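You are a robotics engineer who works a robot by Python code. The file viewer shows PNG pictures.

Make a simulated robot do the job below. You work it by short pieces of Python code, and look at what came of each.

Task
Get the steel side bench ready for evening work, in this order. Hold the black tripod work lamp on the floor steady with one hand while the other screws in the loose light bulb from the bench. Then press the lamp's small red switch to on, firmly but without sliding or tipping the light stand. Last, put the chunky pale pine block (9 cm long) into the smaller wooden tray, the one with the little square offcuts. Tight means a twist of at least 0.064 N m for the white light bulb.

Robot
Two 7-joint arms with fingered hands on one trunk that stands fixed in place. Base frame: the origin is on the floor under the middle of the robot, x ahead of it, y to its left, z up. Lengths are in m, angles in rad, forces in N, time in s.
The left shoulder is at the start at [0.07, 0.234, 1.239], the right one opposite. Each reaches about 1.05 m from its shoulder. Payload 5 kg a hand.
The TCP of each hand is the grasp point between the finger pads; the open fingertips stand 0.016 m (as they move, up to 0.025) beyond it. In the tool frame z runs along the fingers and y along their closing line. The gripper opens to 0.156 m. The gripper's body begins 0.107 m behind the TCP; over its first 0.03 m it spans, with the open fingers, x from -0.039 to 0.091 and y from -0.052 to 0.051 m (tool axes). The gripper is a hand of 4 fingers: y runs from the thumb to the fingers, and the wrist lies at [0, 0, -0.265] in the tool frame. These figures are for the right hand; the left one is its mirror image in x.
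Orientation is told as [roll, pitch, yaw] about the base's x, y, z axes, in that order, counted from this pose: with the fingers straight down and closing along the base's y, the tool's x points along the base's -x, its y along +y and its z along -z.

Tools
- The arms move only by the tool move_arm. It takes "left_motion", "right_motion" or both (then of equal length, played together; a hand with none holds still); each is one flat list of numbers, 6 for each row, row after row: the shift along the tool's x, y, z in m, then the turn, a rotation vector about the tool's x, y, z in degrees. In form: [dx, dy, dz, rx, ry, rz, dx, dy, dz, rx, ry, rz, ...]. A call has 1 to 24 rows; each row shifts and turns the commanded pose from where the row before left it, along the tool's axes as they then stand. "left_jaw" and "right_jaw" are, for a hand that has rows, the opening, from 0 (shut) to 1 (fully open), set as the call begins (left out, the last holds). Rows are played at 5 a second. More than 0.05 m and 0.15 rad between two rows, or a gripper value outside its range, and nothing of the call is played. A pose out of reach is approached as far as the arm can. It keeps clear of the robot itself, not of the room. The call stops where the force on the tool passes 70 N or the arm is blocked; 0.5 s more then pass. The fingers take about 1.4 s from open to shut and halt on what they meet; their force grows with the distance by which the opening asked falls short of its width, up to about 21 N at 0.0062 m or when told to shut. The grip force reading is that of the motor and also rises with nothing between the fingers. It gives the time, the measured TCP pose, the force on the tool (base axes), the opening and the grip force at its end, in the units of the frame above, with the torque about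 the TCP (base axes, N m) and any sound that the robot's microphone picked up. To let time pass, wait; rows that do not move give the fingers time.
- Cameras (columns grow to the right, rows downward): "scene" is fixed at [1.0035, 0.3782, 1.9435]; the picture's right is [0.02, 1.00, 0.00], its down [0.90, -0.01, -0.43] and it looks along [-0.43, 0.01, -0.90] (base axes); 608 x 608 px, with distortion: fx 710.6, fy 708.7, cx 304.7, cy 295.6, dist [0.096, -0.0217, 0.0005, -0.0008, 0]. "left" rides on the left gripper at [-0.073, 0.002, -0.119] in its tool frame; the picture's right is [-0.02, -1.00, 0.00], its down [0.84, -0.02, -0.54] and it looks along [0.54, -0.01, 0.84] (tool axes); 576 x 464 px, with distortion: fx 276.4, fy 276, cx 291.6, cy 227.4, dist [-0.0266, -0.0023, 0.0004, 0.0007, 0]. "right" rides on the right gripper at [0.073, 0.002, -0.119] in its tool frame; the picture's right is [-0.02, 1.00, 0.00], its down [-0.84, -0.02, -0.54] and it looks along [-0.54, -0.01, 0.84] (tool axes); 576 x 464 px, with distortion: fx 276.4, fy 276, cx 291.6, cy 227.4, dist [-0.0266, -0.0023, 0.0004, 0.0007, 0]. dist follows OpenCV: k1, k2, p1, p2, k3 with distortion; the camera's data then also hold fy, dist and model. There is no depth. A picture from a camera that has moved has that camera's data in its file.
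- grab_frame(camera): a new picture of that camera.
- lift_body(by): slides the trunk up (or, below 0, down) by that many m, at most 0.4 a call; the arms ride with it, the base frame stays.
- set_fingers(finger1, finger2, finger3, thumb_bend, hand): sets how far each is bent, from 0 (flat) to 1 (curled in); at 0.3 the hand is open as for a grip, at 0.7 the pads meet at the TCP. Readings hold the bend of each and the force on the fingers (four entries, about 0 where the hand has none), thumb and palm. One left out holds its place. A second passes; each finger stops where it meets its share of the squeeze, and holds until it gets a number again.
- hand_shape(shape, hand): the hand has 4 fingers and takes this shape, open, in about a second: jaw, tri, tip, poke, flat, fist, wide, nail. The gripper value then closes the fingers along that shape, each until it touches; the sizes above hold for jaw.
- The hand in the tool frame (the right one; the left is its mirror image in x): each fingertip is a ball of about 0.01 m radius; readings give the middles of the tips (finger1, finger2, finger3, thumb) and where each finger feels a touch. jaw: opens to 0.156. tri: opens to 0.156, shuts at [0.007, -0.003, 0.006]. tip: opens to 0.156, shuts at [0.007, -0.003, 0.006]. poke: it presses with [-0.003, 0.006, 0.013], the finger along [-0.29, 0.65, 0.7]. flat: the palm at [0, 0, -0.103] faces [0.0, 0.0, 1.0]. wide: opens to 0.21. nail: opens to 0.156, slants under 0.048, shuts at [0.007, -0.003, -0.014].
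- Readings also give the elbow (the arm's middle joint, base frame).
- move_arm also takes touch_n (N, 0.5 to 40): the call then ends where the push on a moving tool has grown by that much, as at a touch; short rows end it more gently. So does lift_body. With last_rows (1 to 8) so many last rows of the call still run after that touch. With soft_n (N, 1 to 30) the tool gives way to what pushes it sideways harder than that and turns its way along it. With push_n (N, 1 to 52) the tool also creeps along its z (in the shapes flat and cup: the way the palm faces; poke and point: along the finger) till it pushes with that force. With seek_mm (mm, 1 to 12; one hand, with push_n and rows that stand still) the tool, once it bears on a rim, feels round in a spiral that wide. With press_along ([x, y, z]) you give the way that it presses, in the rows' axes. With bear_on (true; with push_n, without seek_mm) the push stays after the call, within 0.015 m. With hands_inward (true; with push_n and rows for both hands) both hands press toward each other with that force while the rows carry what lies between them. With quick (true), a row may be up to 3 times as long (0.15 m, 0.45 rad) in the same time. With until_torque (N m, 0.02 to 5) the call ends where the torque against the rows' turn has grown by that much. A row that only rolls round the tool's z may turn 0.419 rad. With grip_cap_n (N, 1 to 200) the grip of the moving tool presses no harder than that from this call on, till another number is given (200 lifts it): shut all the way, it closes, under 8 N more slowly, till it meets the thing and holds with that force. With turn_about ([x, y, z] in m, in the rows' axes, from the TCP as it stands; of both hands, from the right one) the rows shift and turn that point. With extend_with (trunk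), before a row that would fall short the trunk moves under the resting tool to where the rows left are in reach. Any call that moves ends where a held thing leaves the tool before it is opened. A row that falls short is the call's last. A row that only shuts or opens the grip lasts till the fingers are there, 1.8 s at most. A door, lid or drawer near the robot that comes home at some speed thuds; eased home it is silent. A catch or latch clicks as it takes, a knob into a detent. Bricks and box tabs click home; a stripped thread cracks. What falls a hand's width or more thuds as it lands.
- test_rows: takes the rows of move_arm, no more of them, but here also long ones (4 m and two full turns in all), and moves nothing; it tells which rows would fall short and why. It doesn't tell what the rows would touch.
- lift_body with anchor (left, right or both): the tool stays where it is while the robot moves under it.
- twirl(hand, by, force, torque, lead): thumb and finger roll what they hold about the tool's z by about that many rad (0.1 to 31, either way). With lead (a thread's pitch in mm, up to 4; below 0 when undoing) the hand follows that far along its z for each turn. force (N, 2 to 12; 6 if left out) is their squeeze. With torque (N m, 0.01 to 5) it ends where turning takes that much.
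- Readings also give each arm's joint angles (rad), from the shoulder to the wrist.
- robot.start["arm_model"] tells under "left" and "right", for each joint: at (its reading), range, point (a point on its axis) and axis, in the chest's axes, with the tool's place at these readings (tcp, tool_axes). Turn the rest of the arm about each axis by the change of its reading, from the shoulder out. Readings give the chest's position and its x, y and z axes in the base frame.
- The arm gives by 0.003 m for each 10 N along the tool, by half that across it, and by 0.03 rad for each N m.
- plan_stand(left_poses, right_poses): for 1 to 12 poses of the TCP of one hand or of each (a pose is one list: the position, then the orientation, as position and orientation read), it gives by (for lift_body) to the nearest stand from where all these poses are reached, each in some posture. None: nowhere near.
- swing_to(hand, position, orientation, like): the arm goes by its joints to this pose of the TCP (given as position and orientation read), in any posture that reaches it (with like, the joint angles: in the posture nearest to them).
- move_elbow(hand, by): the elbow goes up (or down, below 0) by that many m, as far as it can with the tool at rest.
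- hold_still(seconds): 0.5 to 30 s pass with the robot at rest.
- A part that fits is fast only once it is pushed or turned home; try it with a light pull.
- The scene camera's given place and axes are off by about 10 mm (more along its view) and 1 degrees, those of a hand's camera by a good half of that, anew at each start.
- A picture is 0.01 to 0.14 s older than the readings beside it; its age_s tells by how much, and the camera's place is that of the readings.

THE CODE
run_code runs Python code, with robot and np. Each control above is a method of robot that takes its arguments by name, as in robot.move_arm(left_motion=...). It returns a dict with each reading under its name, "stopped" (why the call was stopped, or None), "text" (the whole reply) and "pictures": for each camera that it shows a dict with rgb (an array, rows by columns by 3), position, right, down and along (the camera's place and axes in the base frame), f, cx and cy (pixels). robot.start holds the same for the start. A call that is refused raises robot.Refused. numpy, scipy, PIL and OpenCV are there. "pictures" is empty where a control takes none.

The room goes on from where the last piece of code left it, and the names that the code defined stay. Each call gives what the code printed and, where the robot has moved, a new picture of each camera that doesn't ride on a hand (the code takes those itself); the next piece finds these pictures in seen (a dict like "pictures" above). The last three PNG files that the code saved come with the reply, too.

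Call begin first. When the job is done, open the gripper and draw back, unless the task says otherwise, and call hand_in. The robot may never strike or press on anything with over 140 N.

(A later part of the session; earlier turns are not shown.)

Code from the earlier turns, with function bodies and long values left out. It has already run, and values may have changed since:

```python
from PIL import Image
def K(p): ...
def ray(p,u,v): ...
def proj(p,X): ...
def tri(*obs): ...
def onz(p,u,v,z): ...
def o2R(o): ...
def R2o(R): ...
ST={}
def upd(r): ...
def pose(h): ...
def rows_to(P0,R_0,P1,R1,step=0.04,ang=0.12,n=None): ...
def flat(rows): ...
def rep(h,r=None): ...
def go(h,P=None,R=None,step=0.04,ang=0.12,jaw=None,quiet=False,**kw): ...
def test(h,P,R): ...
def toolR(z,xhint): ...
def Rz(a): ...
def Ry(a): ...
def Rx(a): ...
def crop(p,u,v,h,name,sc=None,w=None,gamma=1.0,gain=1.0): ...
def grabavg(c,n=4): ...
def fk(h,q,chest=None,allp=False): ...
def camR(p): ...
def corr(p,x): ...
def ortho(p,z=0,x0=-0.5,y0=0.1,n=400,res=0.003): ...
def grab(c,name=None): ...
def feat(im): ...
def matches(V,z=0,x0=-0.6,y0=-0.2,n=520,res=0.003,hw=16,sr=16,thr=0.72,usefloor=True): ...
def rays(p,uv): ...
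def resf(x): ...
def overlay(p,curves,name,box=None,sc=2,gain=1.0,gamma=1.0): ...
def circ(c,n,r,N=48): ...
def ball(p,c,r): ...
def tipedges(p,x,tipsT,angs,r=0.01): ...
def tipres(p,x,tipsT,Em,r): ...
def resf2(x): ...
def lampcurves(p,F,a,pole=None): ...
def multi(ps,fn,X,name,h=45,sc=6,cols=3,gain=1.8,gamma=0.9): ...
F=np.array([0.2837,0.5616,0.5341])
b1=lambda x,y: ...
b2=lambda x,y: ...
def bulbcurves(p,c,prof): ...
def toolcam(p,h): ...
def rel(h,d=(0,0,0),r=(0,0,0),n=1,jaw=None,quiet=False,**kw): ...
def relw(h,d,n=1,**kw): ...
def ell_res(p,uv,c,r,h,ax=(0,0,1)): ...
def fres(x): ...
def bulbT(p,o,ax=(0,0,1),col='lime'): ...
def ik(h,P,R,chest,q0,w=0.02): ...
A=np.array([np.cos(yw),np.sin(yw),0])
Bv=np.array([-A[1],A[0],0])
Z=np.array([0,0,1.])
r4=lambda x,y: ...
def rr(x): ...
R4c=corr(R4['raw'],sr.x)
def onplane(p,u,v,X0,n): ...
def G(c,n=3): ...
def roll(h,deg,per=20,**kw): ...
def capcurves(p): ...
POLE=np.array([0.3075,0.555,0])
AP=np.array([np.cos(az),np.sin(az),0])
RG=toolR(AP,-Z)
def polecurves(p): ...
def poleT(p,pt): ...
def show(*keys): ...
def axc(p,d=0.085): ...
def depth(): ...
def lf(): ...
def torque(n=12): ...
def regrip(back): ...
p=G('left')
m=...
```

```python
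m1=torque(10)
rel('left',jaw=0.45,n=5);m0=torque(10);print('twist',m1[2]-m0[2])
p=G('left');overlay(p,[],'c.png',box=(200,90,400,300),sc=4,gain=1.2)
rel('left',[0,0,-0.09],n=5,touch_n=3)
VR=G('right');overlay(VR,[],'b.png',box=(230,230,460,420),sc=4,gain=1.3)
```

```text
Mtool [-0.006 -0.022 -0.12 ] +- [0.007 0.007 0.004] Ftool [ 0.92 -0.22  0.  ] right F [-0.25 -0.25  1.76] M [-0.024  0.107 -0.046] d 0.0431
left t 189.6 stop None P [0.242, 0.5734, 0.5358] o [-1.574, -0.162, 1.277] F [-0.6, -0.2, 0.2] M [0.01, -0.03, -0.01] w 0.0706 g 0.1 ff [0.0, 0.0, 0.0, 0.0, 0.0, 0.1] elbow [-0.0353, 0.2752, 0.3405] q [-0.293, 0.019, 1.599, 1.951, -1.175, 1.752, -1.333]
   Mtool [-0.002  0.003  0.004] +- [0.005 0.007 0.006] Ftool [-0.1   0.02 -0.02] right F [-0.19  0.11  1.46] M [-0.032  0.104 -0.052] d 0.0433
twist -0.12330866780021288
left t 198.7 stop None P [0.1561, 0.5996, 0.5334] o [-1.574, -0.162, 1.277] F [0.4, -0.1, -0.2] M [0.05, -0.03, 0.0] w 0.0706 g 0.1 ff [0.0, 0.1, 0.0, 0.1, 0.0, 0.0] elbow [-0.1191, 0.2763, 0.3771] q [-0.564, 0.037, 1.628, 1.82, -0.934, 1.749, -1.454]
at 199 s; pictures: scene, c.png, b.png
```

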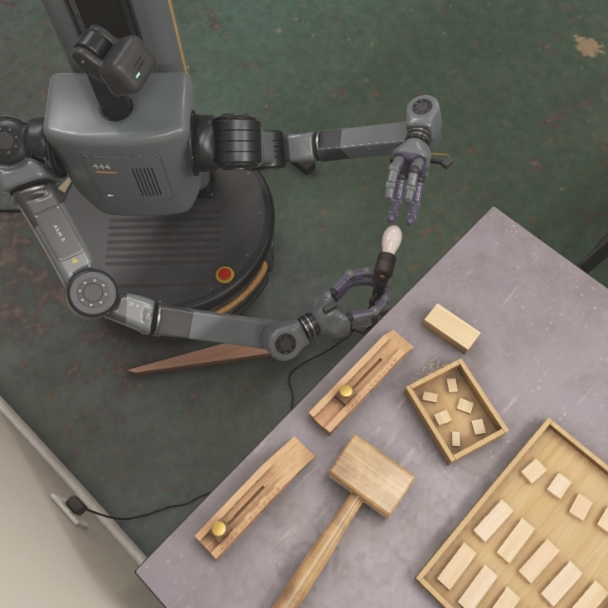

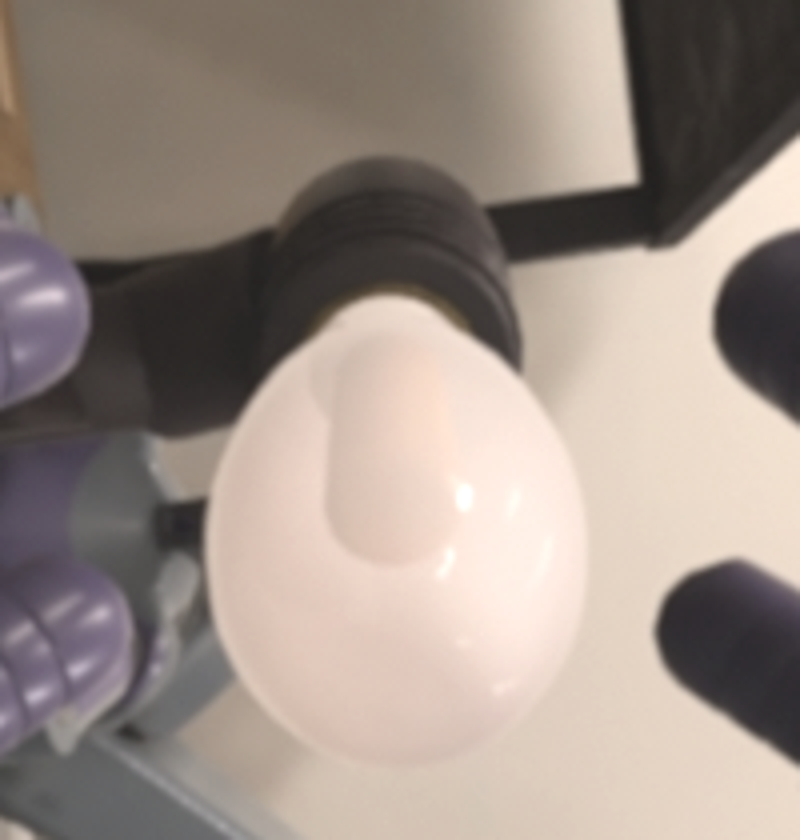

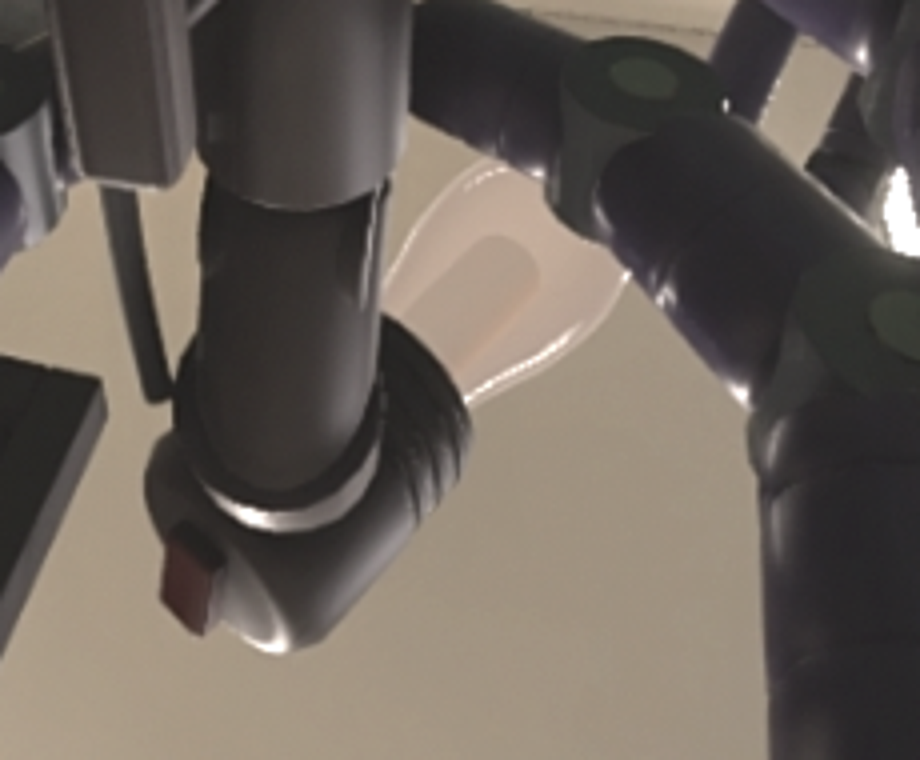

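```python
upd(robot.hand_shape(shape='poke',hand='left'));show('left_fingertips','left_bend','left_shape')
p=G('left');overlay(p,[],'a.png',sc=2)
C=F+A*0.056+Z*0.005
ch=ST['chest position']
for nm,R in (('y=-A',toolR(-Z,-Bv)),('y=-A lean',toolR(-Z+0.35*Bv,-Bv)),('y=-A lean2',toolR(-Z+0.3*Bv+0.2*A,-Bv)),('y=+A',toolR(-Z,Bv)),('y=+A lean',toolR(-Z+0.3*Bv+0.2*A,Bv))):
    for q0 in ([-0.6,1.3,0.8,1.9,-1.7,1.8,0],[-0.6,1.3,0.8,1.9,-1.7,1.8,2.3],[0.5,1.3,0.3,2.0,-1.2,1.8,-1]):
        q,e,el,wr=ik('left',C,R,ch,np.array(q0));print(nm,q.round(2),round(e,3),el.round(2),wr.round(2))
S=G('scene');u,v=proj(S,ST['left_position'])[0];crop(S,u,v-20,50,'b.png')
```

```text
left_shape: poke
    left_bend: [0.82, 0.8, 0.81, 0.31]
    left_fingertips: [[-0.0225, 0.0098, -0.0376], [0.0215, 0.0126, -0.037], [0.0221, -0.0122, -0.0372], [-0.0006, 0.0026, 0.007]]
y=-A [-1.15  1.11  1.59  1.99 -1.58  2.01 -0.34] 0.007 [-0.05  0.56  0.62] [0.34 0.55 0.8 ]
y=-A [-1.15  1.11  1.59  1.99 -1.58  2.01 -0.34] 0.007 [-0.05  0.56  0.62] [0.34 0.55 0.8 ]
y=-A [ 0.87  2.32 -0.91  2.01 -1.12  1.47 -0.47] 0.0 [-0.08  0.51  0.83] [0.34 0.55 0.8 ]
y=-A lean [-1.05  1.05  1.56  2.24 -1.86  2.01 -0.3 ] 0.0 [-0.06  0.55  0.6 ] [0.31 0.46 0.79]
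y=-A lean [-1.05  1.05  1.56  2.24 -1.86  2.01 -0.3 ] 0.001 [-0.06  0.55  0.6 ] [0.31 0.46 0.79]
y=-A lean [ 0.93  2.39 -0.85  2.23 -1.4   1.38 -0.26] 0.0 [-0.11  0.49  0.84] [0.31 0.46 0.79]
y=-A lean2 [-0.74  0.87  1.43  2.27 -1.9   2.01 -0.4 ] 0.0 [-0.06  0.52  0.52] [0.27 0.49 0.79]
y=-A lean2 [-0.86  0.88  1.49  2.27 -1.85  1.95 -0.37] 0.001 [-0.08  0.53  0.54] [0.27 0.49 0.79]
y=-A lean2 [-0.74  0.87  1.43  2.27 -1.9   2.01 -0.4 ] 0.0 [-0.06  0.52  0.52] [0.27 0.49 0.79]
y=+A [-1.15  1.11  1.59  1.99 -1.58  2.01  2.8 ] 0.007 [-0.05  0.56  0.62] [0.34 0.55 0.8 ]
y=+A [-1.15  1.11  1.59  1.99 -1.58  2.01  2.8 ] 0.007 [-0.05  0.56  0.62] [0.34 0.55 0.8 ]
y=+A [ 1.87  1.91 -1.48  2.1  -1.53  2.01 -3.  ] 1.053 [-0.01  0.58  0.65] [0.37 0.46 0.81]
y=+A lean [-0.74  0.87  1.43  2.27 -1.9   2.01  2.75] 0.001 [-0.06  0.52  0.52] [0.27 0.49 0.79]
y=+A lean [-0.74  0.87  1.43  2.27 -1.9   2.01  2.75] 0.0 [-0.06  0.52  0.52] [0.27 0.49 0.79]
y=+A lean [ 1.07  2.29 -0.9   2.36 -1.57  1.38 -3.  ] 0.829 [-0.11  0.52  0.8 ] [0.3  0.41 0.76]
b.png origin 349 135 scale 9
at 200 s; pictures: scene, a.png, b.png
```

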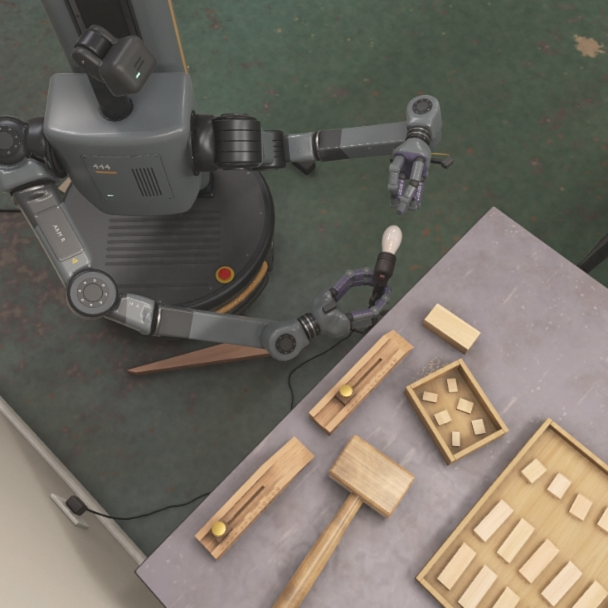

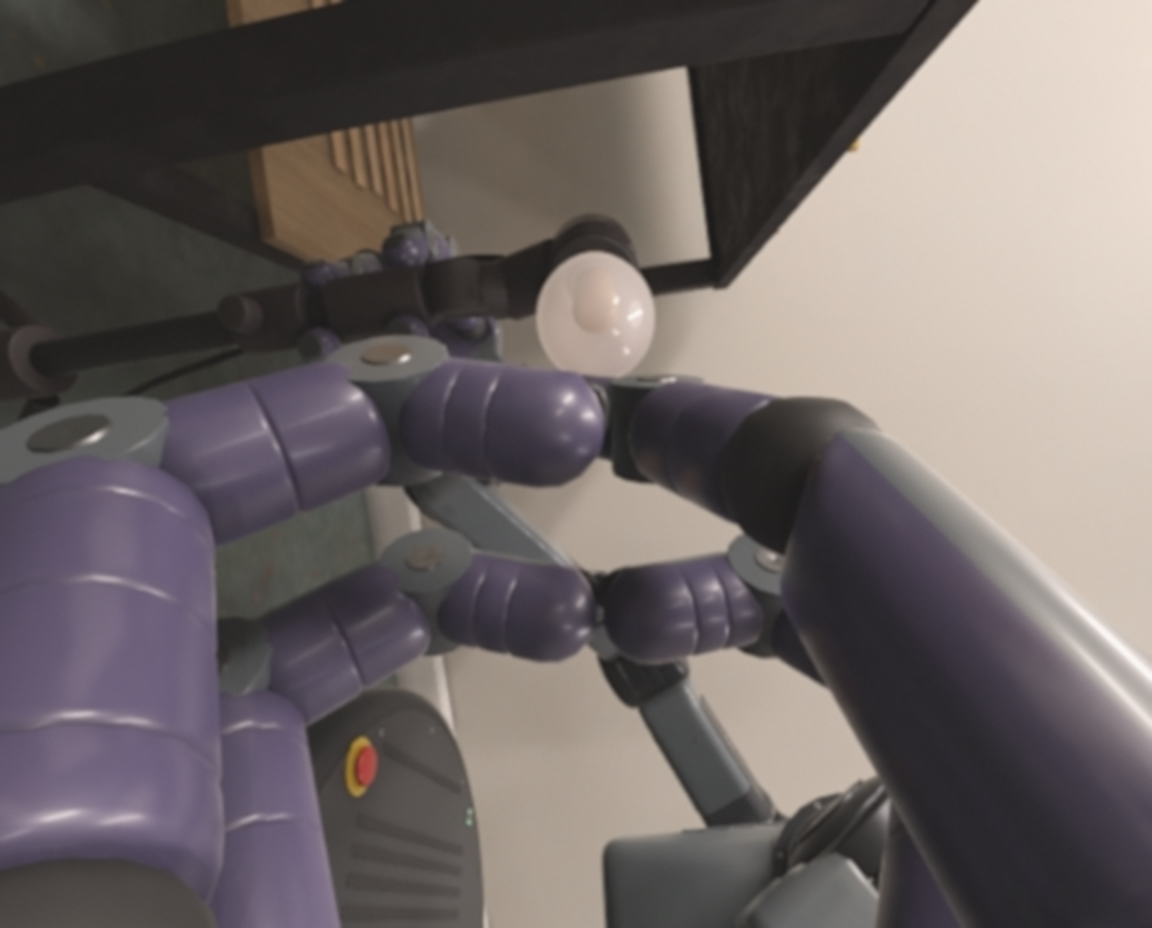

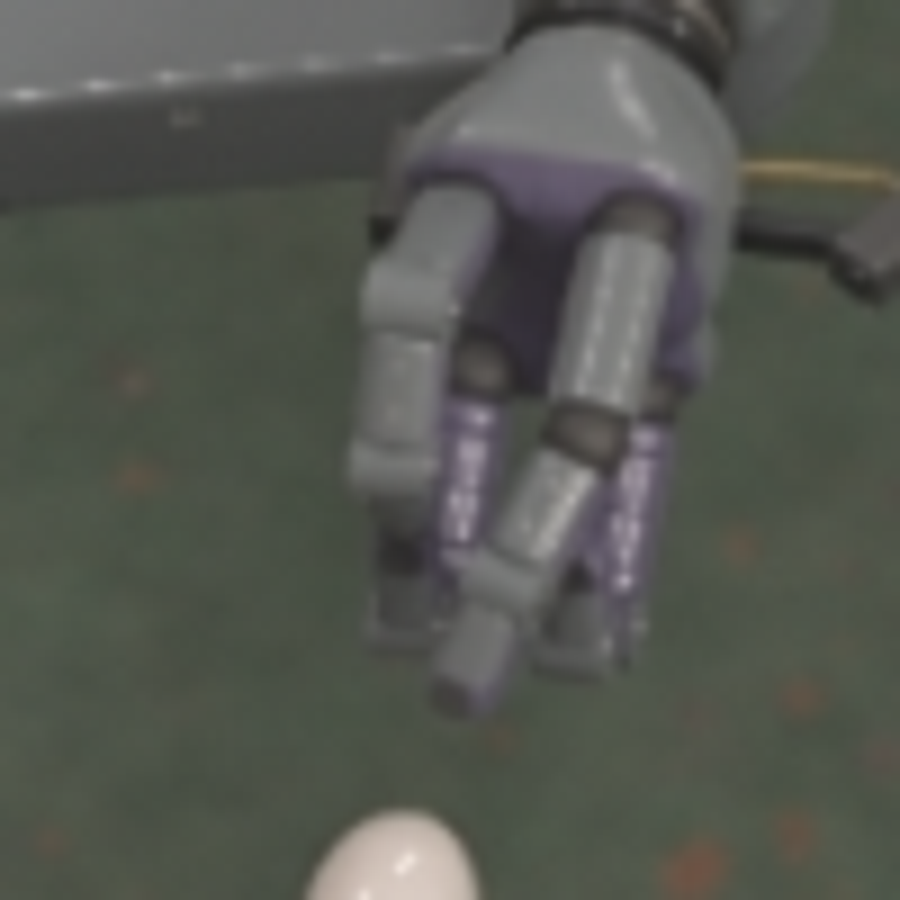

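```python
def path_rows(h,wps,step=0.08,ang=0.25):
    P0,R_0=pose(h);rows=[]
    for P,R in wps:
        rows+=rows_to(P0,R_0,np.array(P,float),R,step,ang);P0,R_0=np.array(P,float),R
    return rows
def testp(h,wps):
    rows=path_rows(h,wps);print(len(rows),robot.test_rows(**{h+'_motion':flat(rows)})['text'])
Rn=pose('left')[1]
for lean in (0.35,0.2):
    RP=toolR(-Z+lean*Bv,-Bv)
    Rm=toolR(-Z+lean*Bv+A,-Bv)
    testp('left',[([0.16,0.60,0.62],Rn),([0.24,0.575,0.62],Rm),(C+A*0.025+Z*0.06,RP),(C+A*0.025,RP),(C,RP)])
```

```text
12 left hand would fall short: row 10 (row 10: joint 1, 6 at its end (1 is at the shoulder); short by 0.014 m and 0.087 rad; another posture of the arm reaches the last pose; with extend_with the robot looks for a place from which the rows are in reach)
left fingertips at the last pose, as now bent (base frame): [[0.329, 0.556, 0.583], [0.315, 0.517, 0.566], [0.338, 0.51, 0.568], [0.334, 0.549, 0.534]]
12 left hand would fall short: row 10, 11 (row 10: joint 1, 6 at its end (1 is at the shoulder); short by 0.016 m and 0.105 rad; another posture of the arm reaches the last pose; with extend_with the robot looks for a place from which the rows are in reach)
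left fingertips at the last pose, as now bent (base frame): [[0.331, 0.561, 0.581], [0.317, 0.521, 0.571], [0.34, 0.514, 0.573], [0.334, 0.548, 0.533]]
at 200 s; pictures: scene
```

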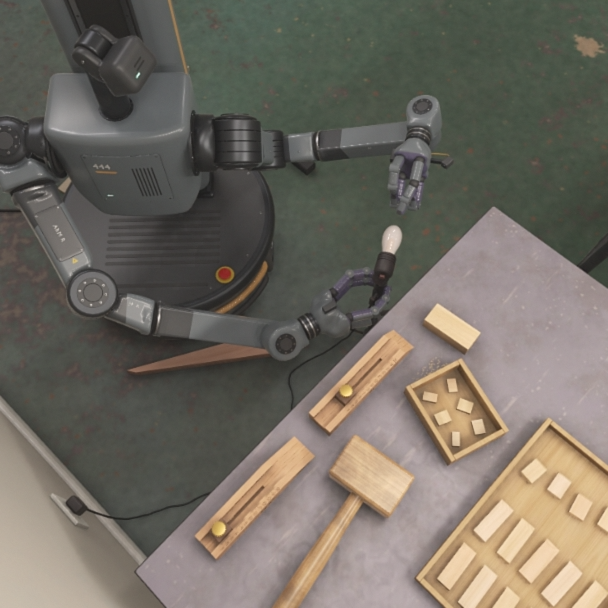

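```python
Lb=G('left')
rel('right',jaw=0.6,n=6)
rel('right',[0,0,-0.11],n=6,touch_n=4)
upd(robot.hand_shape(shape='jaw',hand='left'))
RH=toolR(A,Z);P=pose('left')[0]
testp('left',[([P[0],P[1],0.4215],RH),(POLE+Z*0.4215,RH)])
go('left',[P[0],P[1],0.4215],RH,jaw=0.55,step=0.02)
L12=G('left');overlay(L12,polecurves(L12),'a.png',box=(170,0,430,330),sc=3,gain=1.8,gamma=0.85)
```

```text
right t 202.3 stop None P [0.3089, 0.5505, 0.4215] o [1.575, -1.559, 0.507] F [0.7, 0.1, -0.1] M [0.0, 0.0, 0.0] w 0.0929 g 0.1 ff [0.1, 0.1, 0.0, 0.1, 0.0, 0.1] elbow [0.3536, -0.0901, 0.5225] q [1.117, -0.33, -1.922, 1.07, 0.222, 0.646, -0.616]
right t 207.1 stop None P [0.3615, 0.4548, 0.4209] o [1.583, -1.561, 0.496] F [1.1, 0.5, -0.4] M [0.0, 0.03, -0.01] w 0.0929 g 0.1 ff [0.0, 0.0, 0.0, 0.0, 0.1, 0.0] elbow [0.385, -0.179, 0.5321] q [1.169, -0.066, -1.89, 1.276, 0.159, 0.702, -0.592]
9 every row is in reach
left fingertips at the last pose, as now bent (base frame): [[0.288, 0.47, 0.4], [0.288, 0.47, 0.444], [0.337, 0.636, 0.444], [0.339, 0.634, 0.402]]
left t 211.4 stop None P [0.1543, 0.5993, 0.4208] o [-0.461, 1.566, 2.386] F [-0.1, 0.2, 1.0] M [0.03, 0.01, -0.03] w 0.0855 g 0.0 ff [0.0, 0.0, 0.0, 0.0, 0.0, 0.1] elbow [-0.1903, 0.2595, 0.4378] q [-0.86, -0.014, 1.279, 1.691, -0.757, 1.59, -0.15]
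at 211 s; pictures: scene, a.png
```

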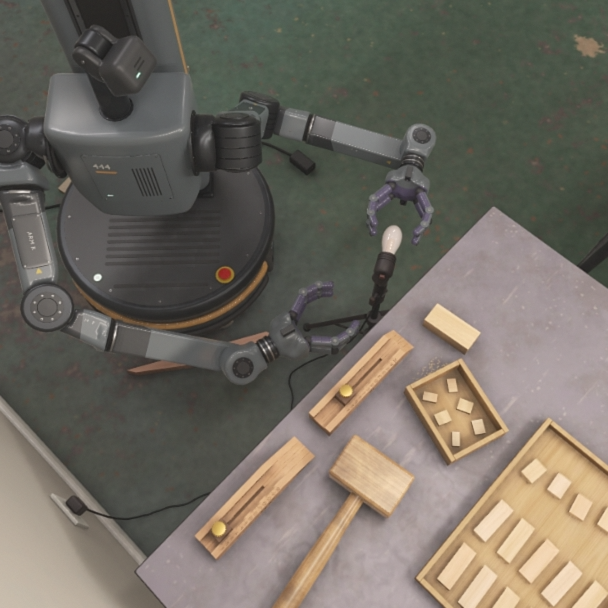

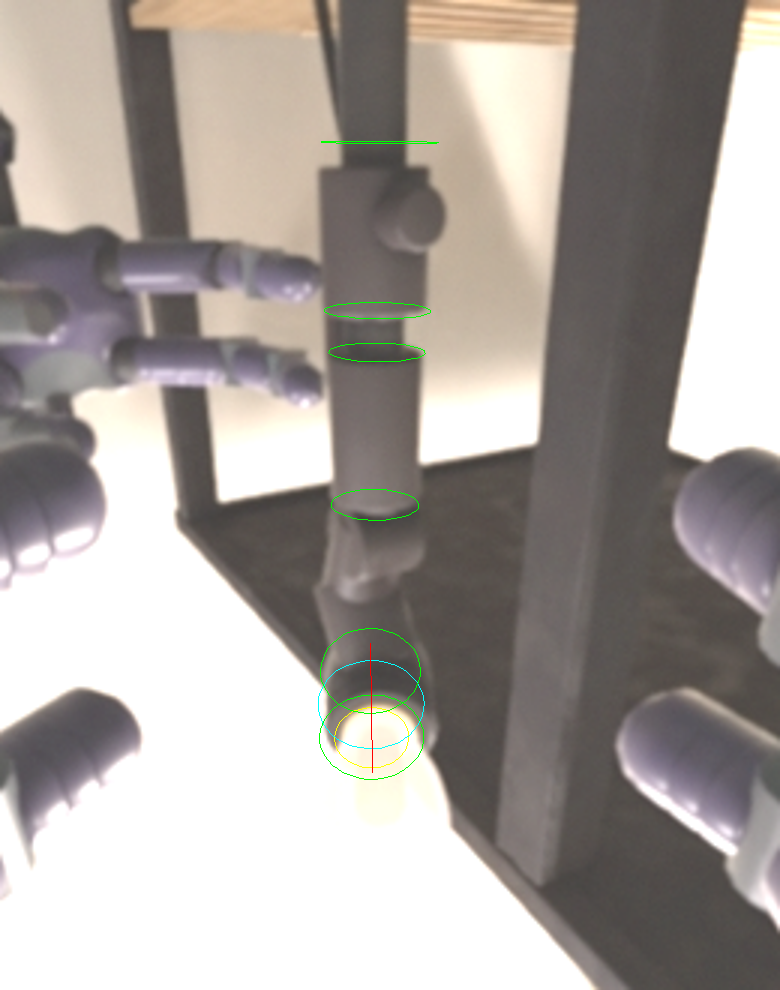

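```python
go('left',POLE+Z*0.4215-A*0.06,RH,step=0.02,touch_n=3,jaw=0.45)
def poleTL(p,pt):
    return [(proj(p,circ(np.array([z-0.4215,pt[1],pt[2]]),[1,0,0],r)),'lime') for z,r in ((0.357,0.0155),(0.393,0.0155),(0.405,0.0145),(0.454,0.0145))]+[(ball(p,t,0.01),'cyan') for t in ST['left_fingertips']]
L13=G('left');T=toolcam(L13,'left');overlay(T,poleTL(T,[0,0,0.06]),'a.png',box=(150,30,450,330),sc=3,gain=1.8,gamma=0.85)
rel('left',[0,0,0.055],n=4,touch_n=3)
L14=G('left');T=toolcam(L14,'left');overlay(T,poleTL(T,[0,0,0.005]),'b.png',box=(150,30,450,330),sc=3,gain=1.8,gamma=0.85)
R12=G('right');Pl,Rl=pose('left');overlay(R12,polecurves(R12)+[(ball(R12,Pl+Rl@np.array(t),0.01),'cyan') for t in ST['left_fingertips']],'c.png',box=(190,20,450,320),sc=3,gain=1.8,gamma=0.85)
```

```text
left t 215.7 stop None P [0.2503, 0.5718, 0.4209] o [-0.361, 1.566, 2.488] F [-0.2, -0.3, 0.0] M [-0.01, -0.01, -0.01] w 0.07 g 0.0 ff [0.1, 0.0, 0.0, 0.0, 0.1, 0.1] elbow [-0.171, 0.2579, 0.4225] q [-0.791, -0.017, 1.173, 1.836, -0.848, 1.408, -0.096]
left t 218.4 stop None P [0.304, 0.5582, 0.4239] o [-0.391, 1.567, 2.457] F [-0.8, -0.7, -0.7] M [0.02, 0.02, -0.01] w 0.07 g 0.0 ff [0.0, 0.0, 0.1, 0.1, 0.0, 0.1] elbow [-0.1518, 0.2635, 0.4038] q [-0.733, -0.007, 1.11, 1.892, -0.92, 1.316, -0.054]
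at 218 s; pictures: scene, a.png, b.png, c.png
```

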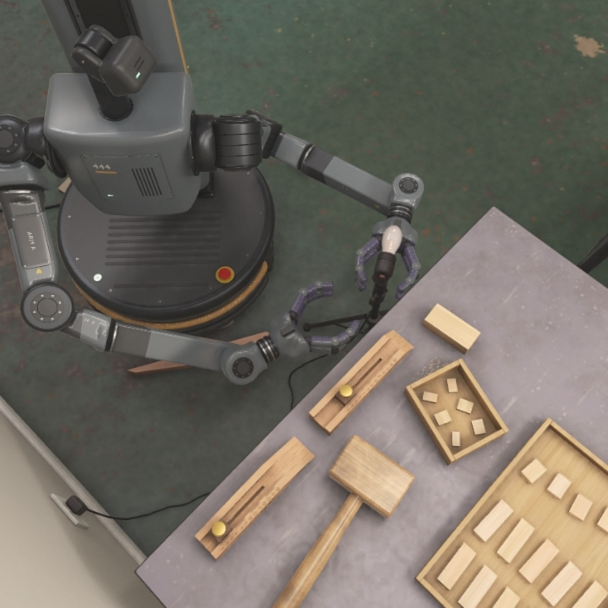

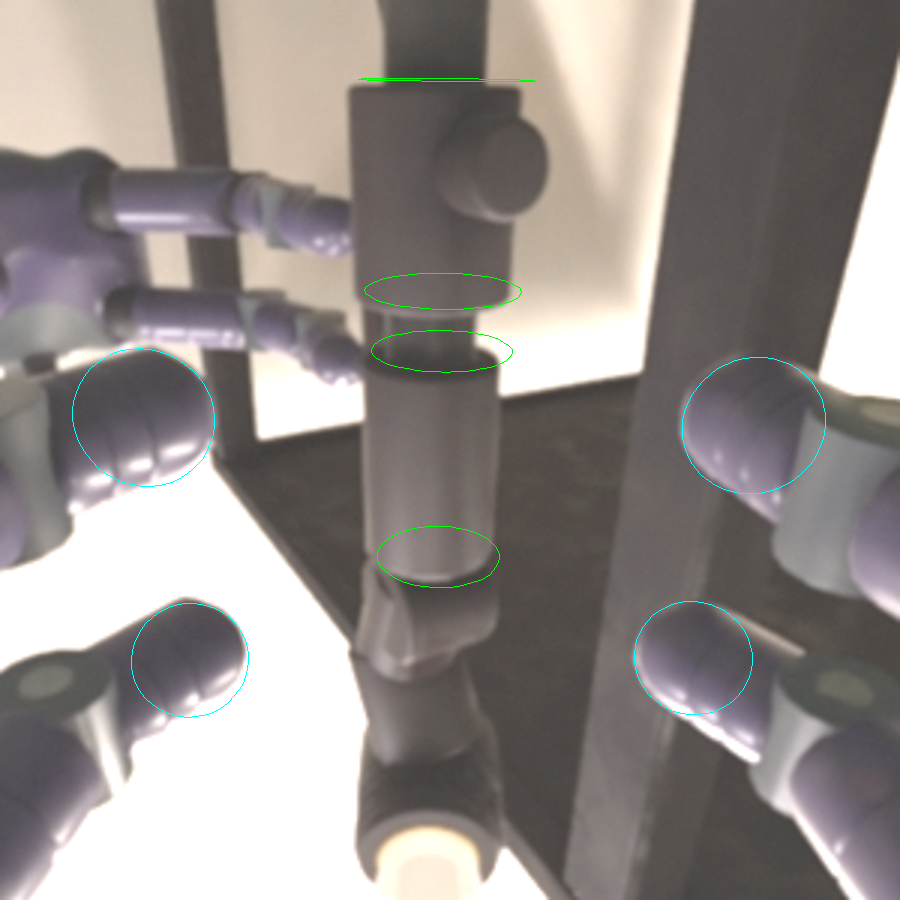

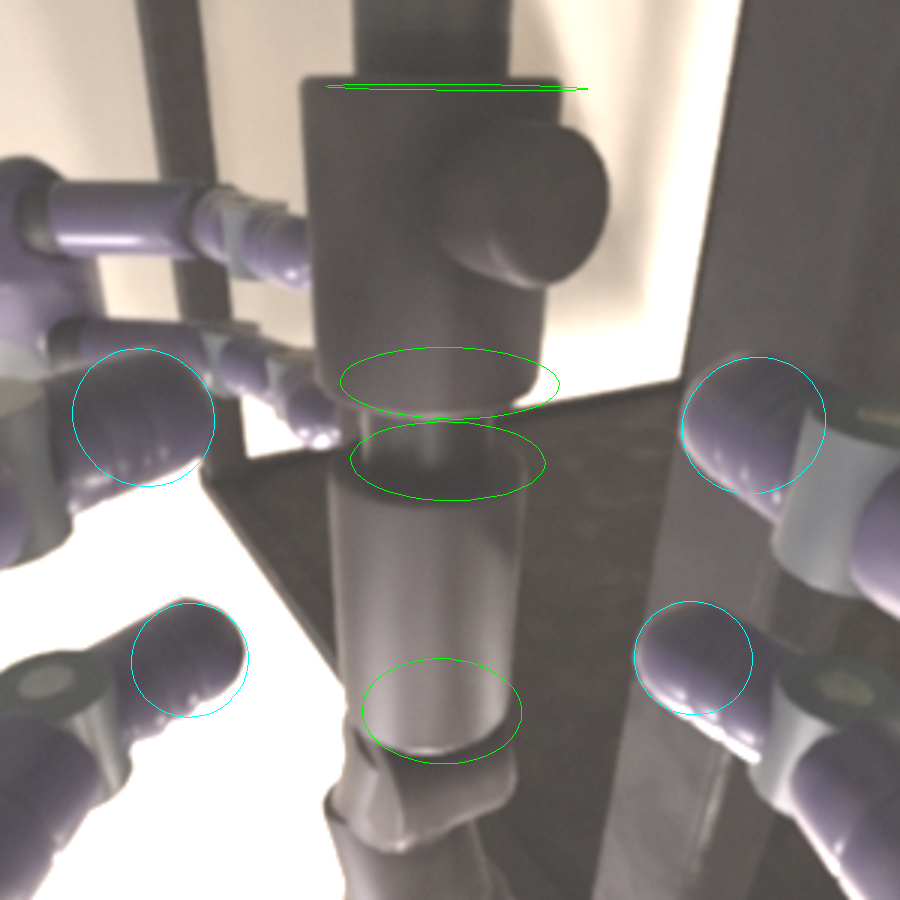

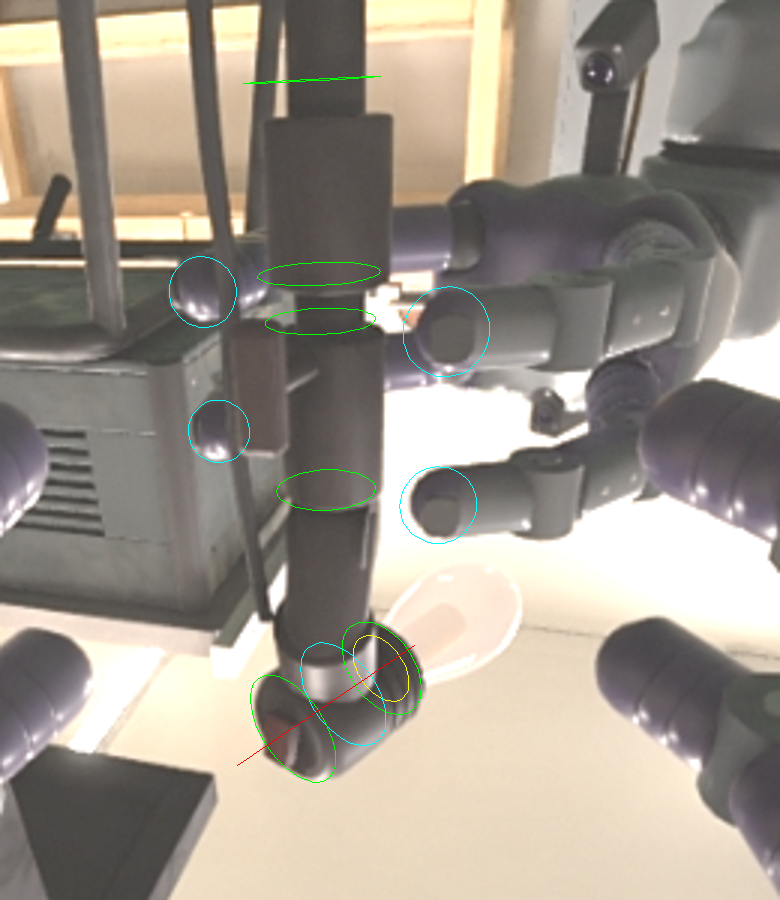

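```python
rel('left',[-0.0005,0.0028,0],jaw=0.3,n=3,grip_cap_n=5)
L15=G('left');T=toolcam(L15,'left');overlay(T,poleTL(T,[0,0,0.005]),'a.png',box=(150,30,450,330),sc=3,gain=1.8,gamma=0.85)
rel('left',jaw=0.0,n=5,grip_cap_n=5);show('left_touch','left_fingertips','left_mean')
rel('left',jaw=0.0,n=4,grip_cap_n=18);show('left_touch','left_fingertips','left_mean')
torque(3)
L16=G('left');T=toolcam(L16,'left');overlay(T,poleTL(T,[0,0,0.005]),'b.png',box=(150,30,450,330),sc=3,gain=1.8,gamma=0.85)
```

```text
left t 220.1 stop None P [0.3023, 0.5534, 0.4229] o [-0.45, 1.566, 2.398] F [0.7, -1.0, 0.2] M [0.03, 0.01, 0.0] w 0.0451 g 0.0 ff [0.1, 0.0, 0.0, 0.1, 0.0, 0.0] elbow [-0.1547, 0.2536, 0.4051] q [-0.735, -0.016, 1.108, 1.899, -0.922, 1.316, -0.058]
left t 222.0 stop None P [0.3027, 0.5541, 0.4235] o [-0.591, 1.567, 2.256] F [1.3, 0.9, 1.0] M [0.01, -0.05, 0.01] w 0.0231 g 5.4 ff [3.9, 4.9, 5.0, 0.0, 4.6, 0.1] elbow [-0.1547, 0.2536, 0.4051] q [-0.735, -0.014, 1.108, 1.897, -0.922, 1.316, -0.058]
    left_mean force: [0.4, 0.42, 0.74]
    left_fingertips: [[-0.0218, 0.0214, 0.0054], [0.0215, 0.0219, 0.0055], [0.0221, -0.0216, 0.0074], [-0.022, -0.0209, 0.0059]]
    left_touch: [[-0.0265, 0.0159, 0.0067], [0.0215, 0.0154, 0.0051], [0.0223, -0.0154, 0.0059], [-0.0262, -0.0157, 0.0056]]
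left t 223.0 stop None P [0.3041, 0.5531, 0.4233] o [2.335, 1.57, -1.106] F [2.1, -2.8, 1.5] M [-0.03, -0.06, -0.03] w 0.0219 g 18.0 ff [16.7, 16.3, 16.1, 0.0, 24.3, 0.0] elbow [-0.1543, 0.259, 0.405] q [-0.733, -0.012, 1.107, 1.895, -0.918, 1.318, -0.056]
    left_mean force: [1.92, -0.84, 1.87]
    left_fingertips: [[-0.022, 0.0189, 0.005], [0.0214, 0.021, 0.0054], [0.0224, -0.021, 0.0065], [-0.0214, -0.0179, 0.0054]]
    left_touch: [[-0.0239, 0.0147, 0.0052], [0.0228, 0.0141, 0.0045], [0.0221, -0.0151, 0.0053], [-0.0229, -0.0144, 0.0038]]
   Mtool [-0.03   0.078 -0.028] +- [0.008 0.011 0.007] Ftool [1.31 1.8  3.32] right F [-0.12 -0.07 -0.17] M [-0.007  0.003  0.017] d -0.022
at 225 s; pictures: scene, a.png, b.png
```

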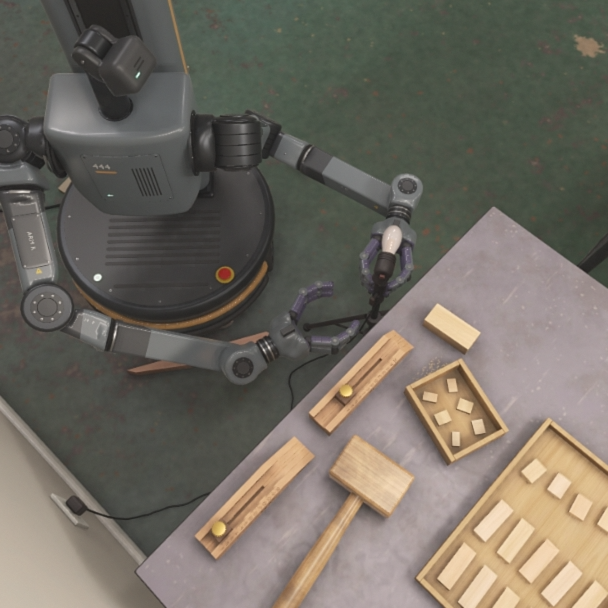

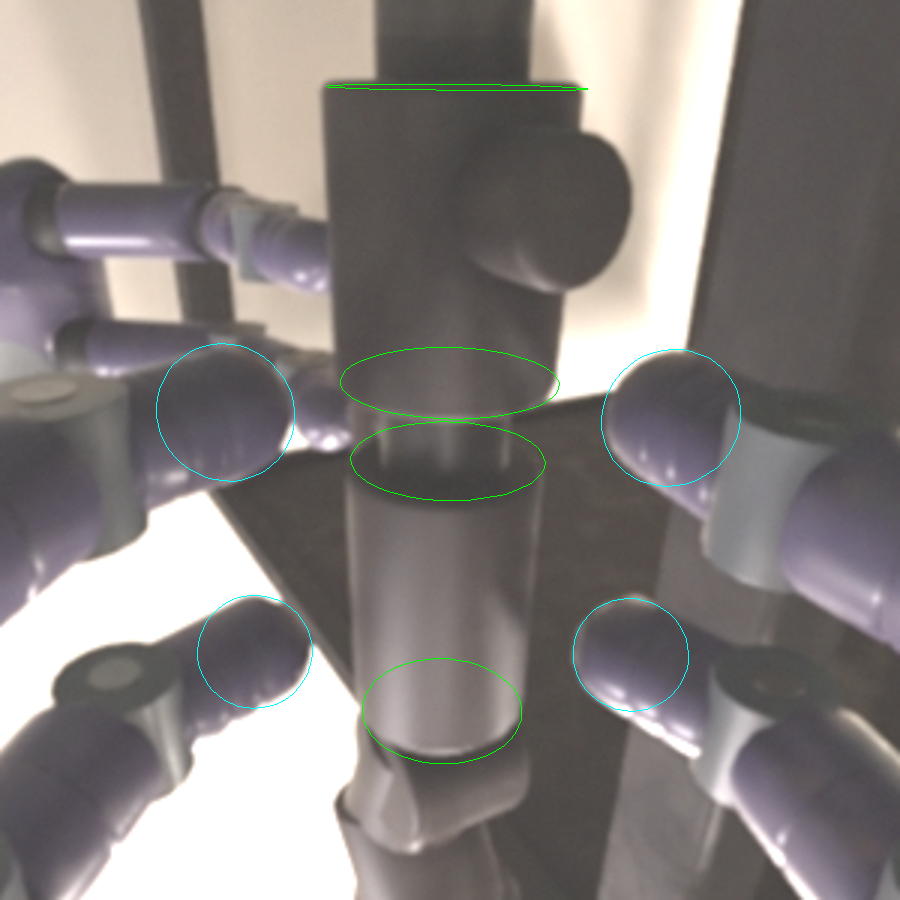

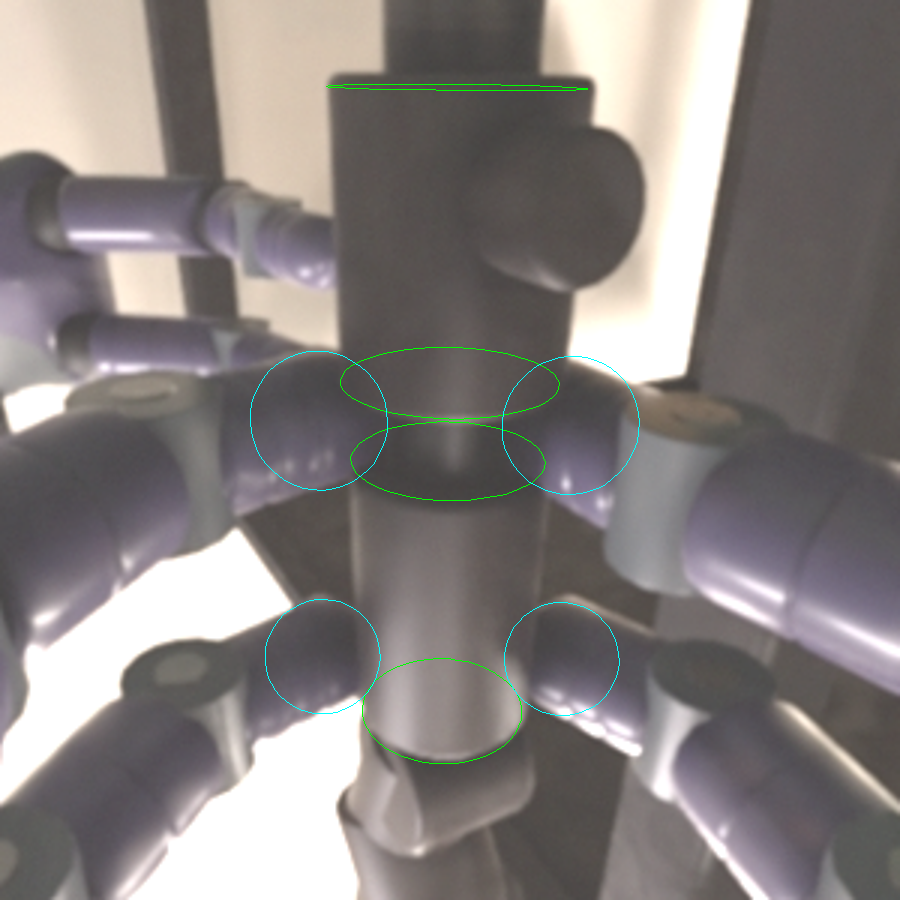

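```python
rel('left',[-0.0007,0.0003,0.0013],quiet=True);torque(2)
Pr,Rr=pose('right')
go('right',[0.385,0.44,0.4215],step=0.02)
go('right',[0.385,0.44,0.57],RG,step=0.03,jaw=0.8)
R13=G('right');u,v=proj(R13,C)[0];crop(R13,u,v,50,'a.png',gain=2,gamma=0.8);print(u,v)
overlay(R13,[],'b.png',sc=2,gain=1.5)
```

```text
Mtool [-0.035  0.038 -0.056] +- [0.011 0.021 0.003] Ftool [3.85 0.47 0.74] right F [ 0.09 -0.1  -0.14] M [-0.025 -0.005  0.01 ] d -0.0221
right t 226.7 stop None P [0.3847, 0.4399, 0.4202] o [1.526, -1.56, 0.553] F [0.0, -1.1, -0.4] M [0.02, -0.02, 0.01] w 0.0929 g 0.0 ff [0.1, 0.0, 0.1, 0.0, 0.1, 0.0] elbow [0.3929, -0.1863, 0.5371] q [1.197, -0.042, -1.906, 1.26, 0.185, 0.752, -0.595]
right t 228.0 stop None P [0.3833, 0.4378, 0.5726] o [0.111, -1.567, 1.945] F [-0.1, -0.1, 0.3] M [0.0, 0.03, -0.02] w 0.1243 g 0.1 ff [0.0, 0.2, 0.0, 0.0, 0.0, 0.0] elbow [0.4174, -0.217, 0.6113] q [1.412, 0.035, -1.787, 1.487, 0.194, 0.609, -0.407]
a.png origin 236 54 scale 9
286.85412646189155 104.85468928158488
at 228 s; pictures: scene, a.png, b.png
```

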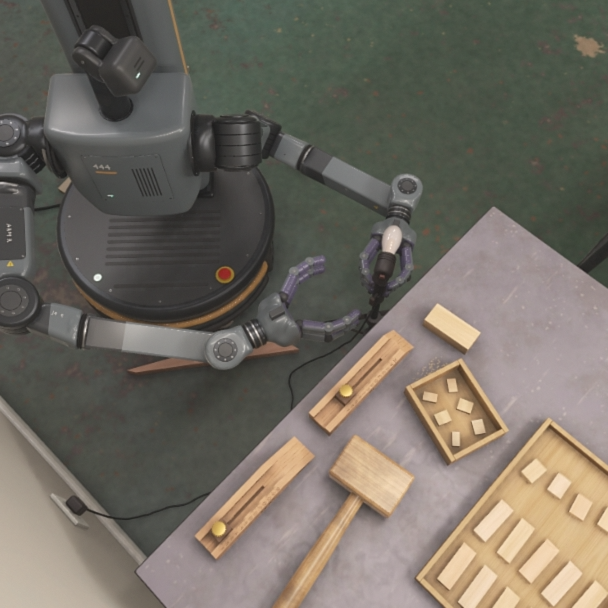

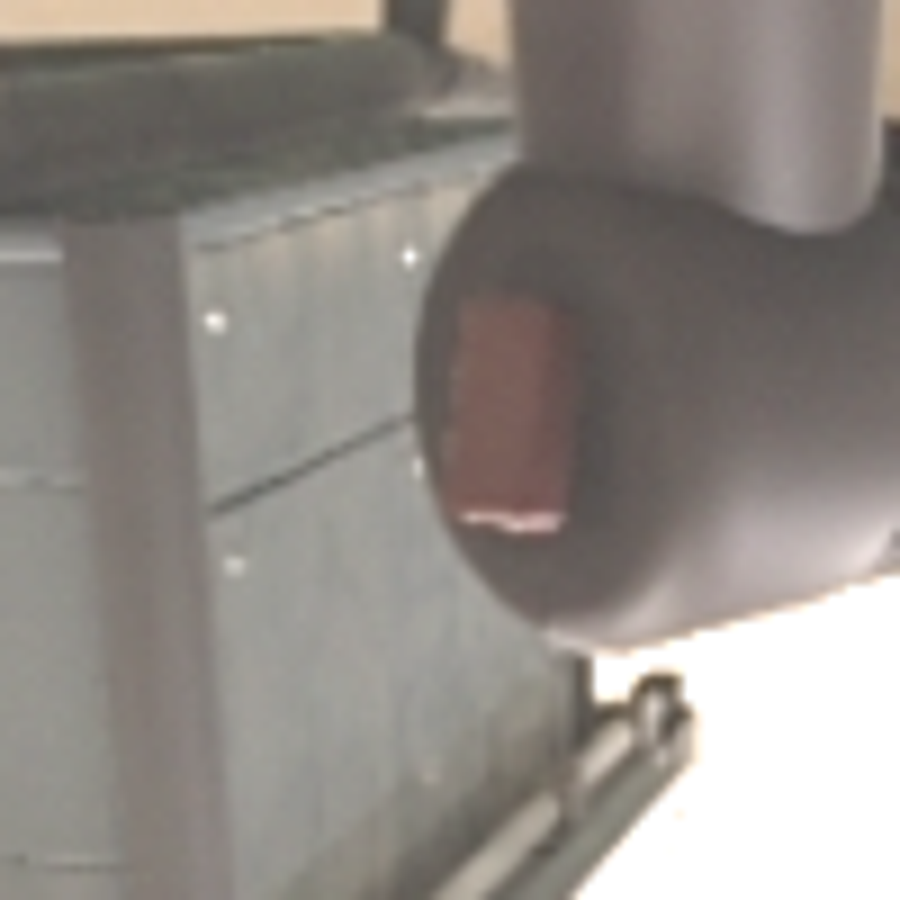

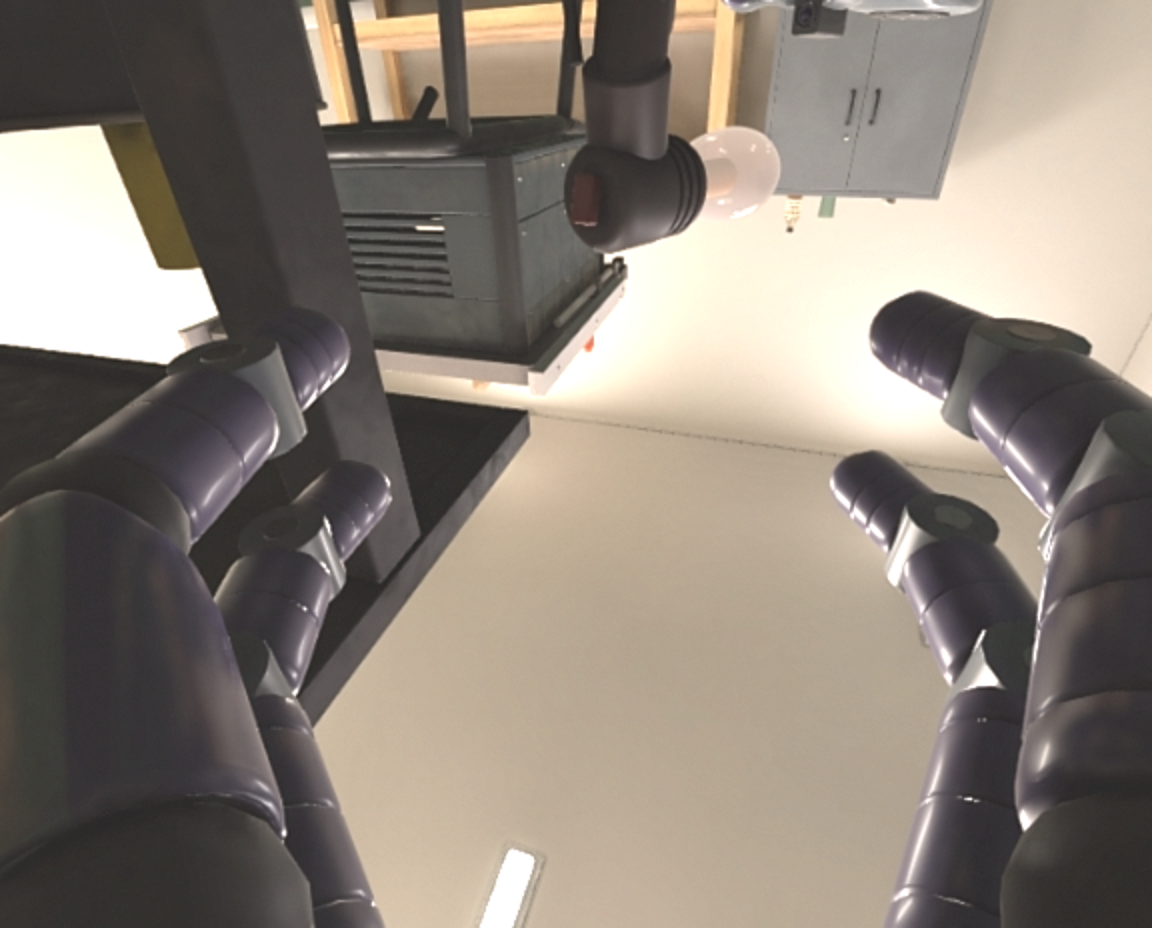

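```python
r13=lambda x,y:(R13,236+x/9-.5,54+y/9-.5)
print('upper near corner',tri(r13(527,527),(R4c,*r4(250,943)),(R12,190+283/3-.5,20+768/3-.5)))
print('upper near corner',tri(r13(527,527),(R4c,*r4(250,943))))
print('lower near corner',tri(r13(548,300),(R4c,*r4(260,872))))
for d in (0.054,0.056,0.058):
    print(d,onplane(*r13(487,519),F+A*d,A),onplane(*r13(503,298),F+A*(d-0.003),A))
upd(robot.hand_shape(shape='poke',hand='right'));upd(robot.hold_still(seconds=0.7));show('right_fingertips')
```

```text
upper near corner (array([0.3359, 0.5392, 0.5408]), [0.0033, 0.0032, 0.0002])
upper near corner (array([0.336 , 0.5389, 0.5408]), [0.0033, 0.0033])
lower near corner (array([0.3328, 0.5397, 0.5237]), [0.0029, 0.0029])
0.054 [0.3351 0.5451 0.544 ] [0.3323 0.5462 0.5266]
0.056 [0.3364 0.5424 0.5435] [0.3336 0.5436 0.5263]
0.058 [0.3377 0.5398 0.543 ] [0.3349 0.541  0.526 ]
    right_fingertips: [[0.0218, 0.0136, -0.0408], [-0.0221, 0.0138, -0.04], [-0.022, -0.0133, -0.0399], [0.0002, -0.0003, 0.0076]]
at 230 s; pictures: scene
```

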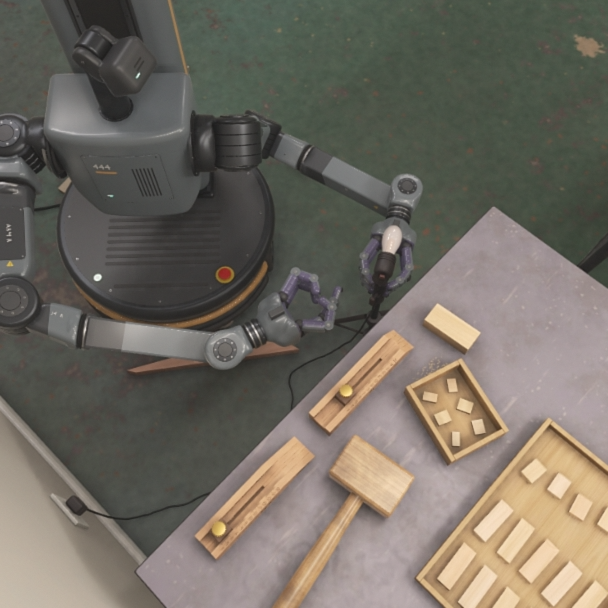

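```python
C2=np.array([0.3363,0.5437,0.5395]);tipT=np.array([0,0,0.0076])
tgt=C2+A*0.027-RG@tipT
test('right',tgt,RG)
go('right',tgt-AP*0.06,RG,step=0.02)
Ra=G('right')
go('right',tgt,RG,step=0.015,touch_n=3)
Rb=G('right')
def rock(p):
    c=np.array([0.3365,0.5435,0.543]);l=c-Z*0.018-A*0.003
    Pr,Rr=p['P'],p['R']
    return [(proj(p,[c-Bv*0.005,c+Bv*0.005,l+Bv*0.005,l-Bv*0.005,c-Bv*0.005]),'lime'),(ball(p,Pr+Rr@tipT,0.01),'cyan'),(proj(p,[Pr+Rr@tipT,Pr+Rr@tipT-A*0.027]),'red')]
Image.fromarray(np.hstack([np.array(overlay(p,rock(p),None,box=(230,110,390,290),sc=5,gain=1.8,gamma=0.85)) for p in (Ra,Rb)])).save('a.png')
S=G('scene');u,v=proj(S,C2)[0];crop(S,u,v,45,'b.png',gain=1.5)
```

```text
every row is in reach
right fingertips at the last pose, as now bent (base frame): [[0.374, 0.489, 0.517], [0.374, 0.489, 0.561], [0.397, 0.502, 0.561], [0.363, 0.537, 0.539]]
right t 231.3 stop None P [0.3935, 0.4782, 0.5379] o [-2.611, -1.568, -1.607] F [-0.3, 0.3, -0.2] M [-0.05, 0.02, -0.03] w 0.0003 g 0.1 ff [0.0, 0.1, 0.0, 0.0, 0.0, 0.0] elbow [0.4083, -0.166, 0.5951] q [1.356, -0.101, -1.815, 1.288, 0.202, 0.677, -0.442]
right t 234.0 stop None P [0.367, 0.5296, 0.5394] o [-2.465, -1.568, -1.756] F [0.0, 0.5, -0.5] M [0.0, 0.02, 0.04] w 0.0003 g 0.1 ff [0.0, 0.0, 0.0, 0.0, 0.0, 0.0] elbow [0.3941, -0.1212, 0.5946] q [1.346, -0.237, -1.824, 1.192, 0.237, 0.637, -0.454]
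b.png origin 335 230 scale 10
at 234 s; pictures: scene, a.png, b.png
```

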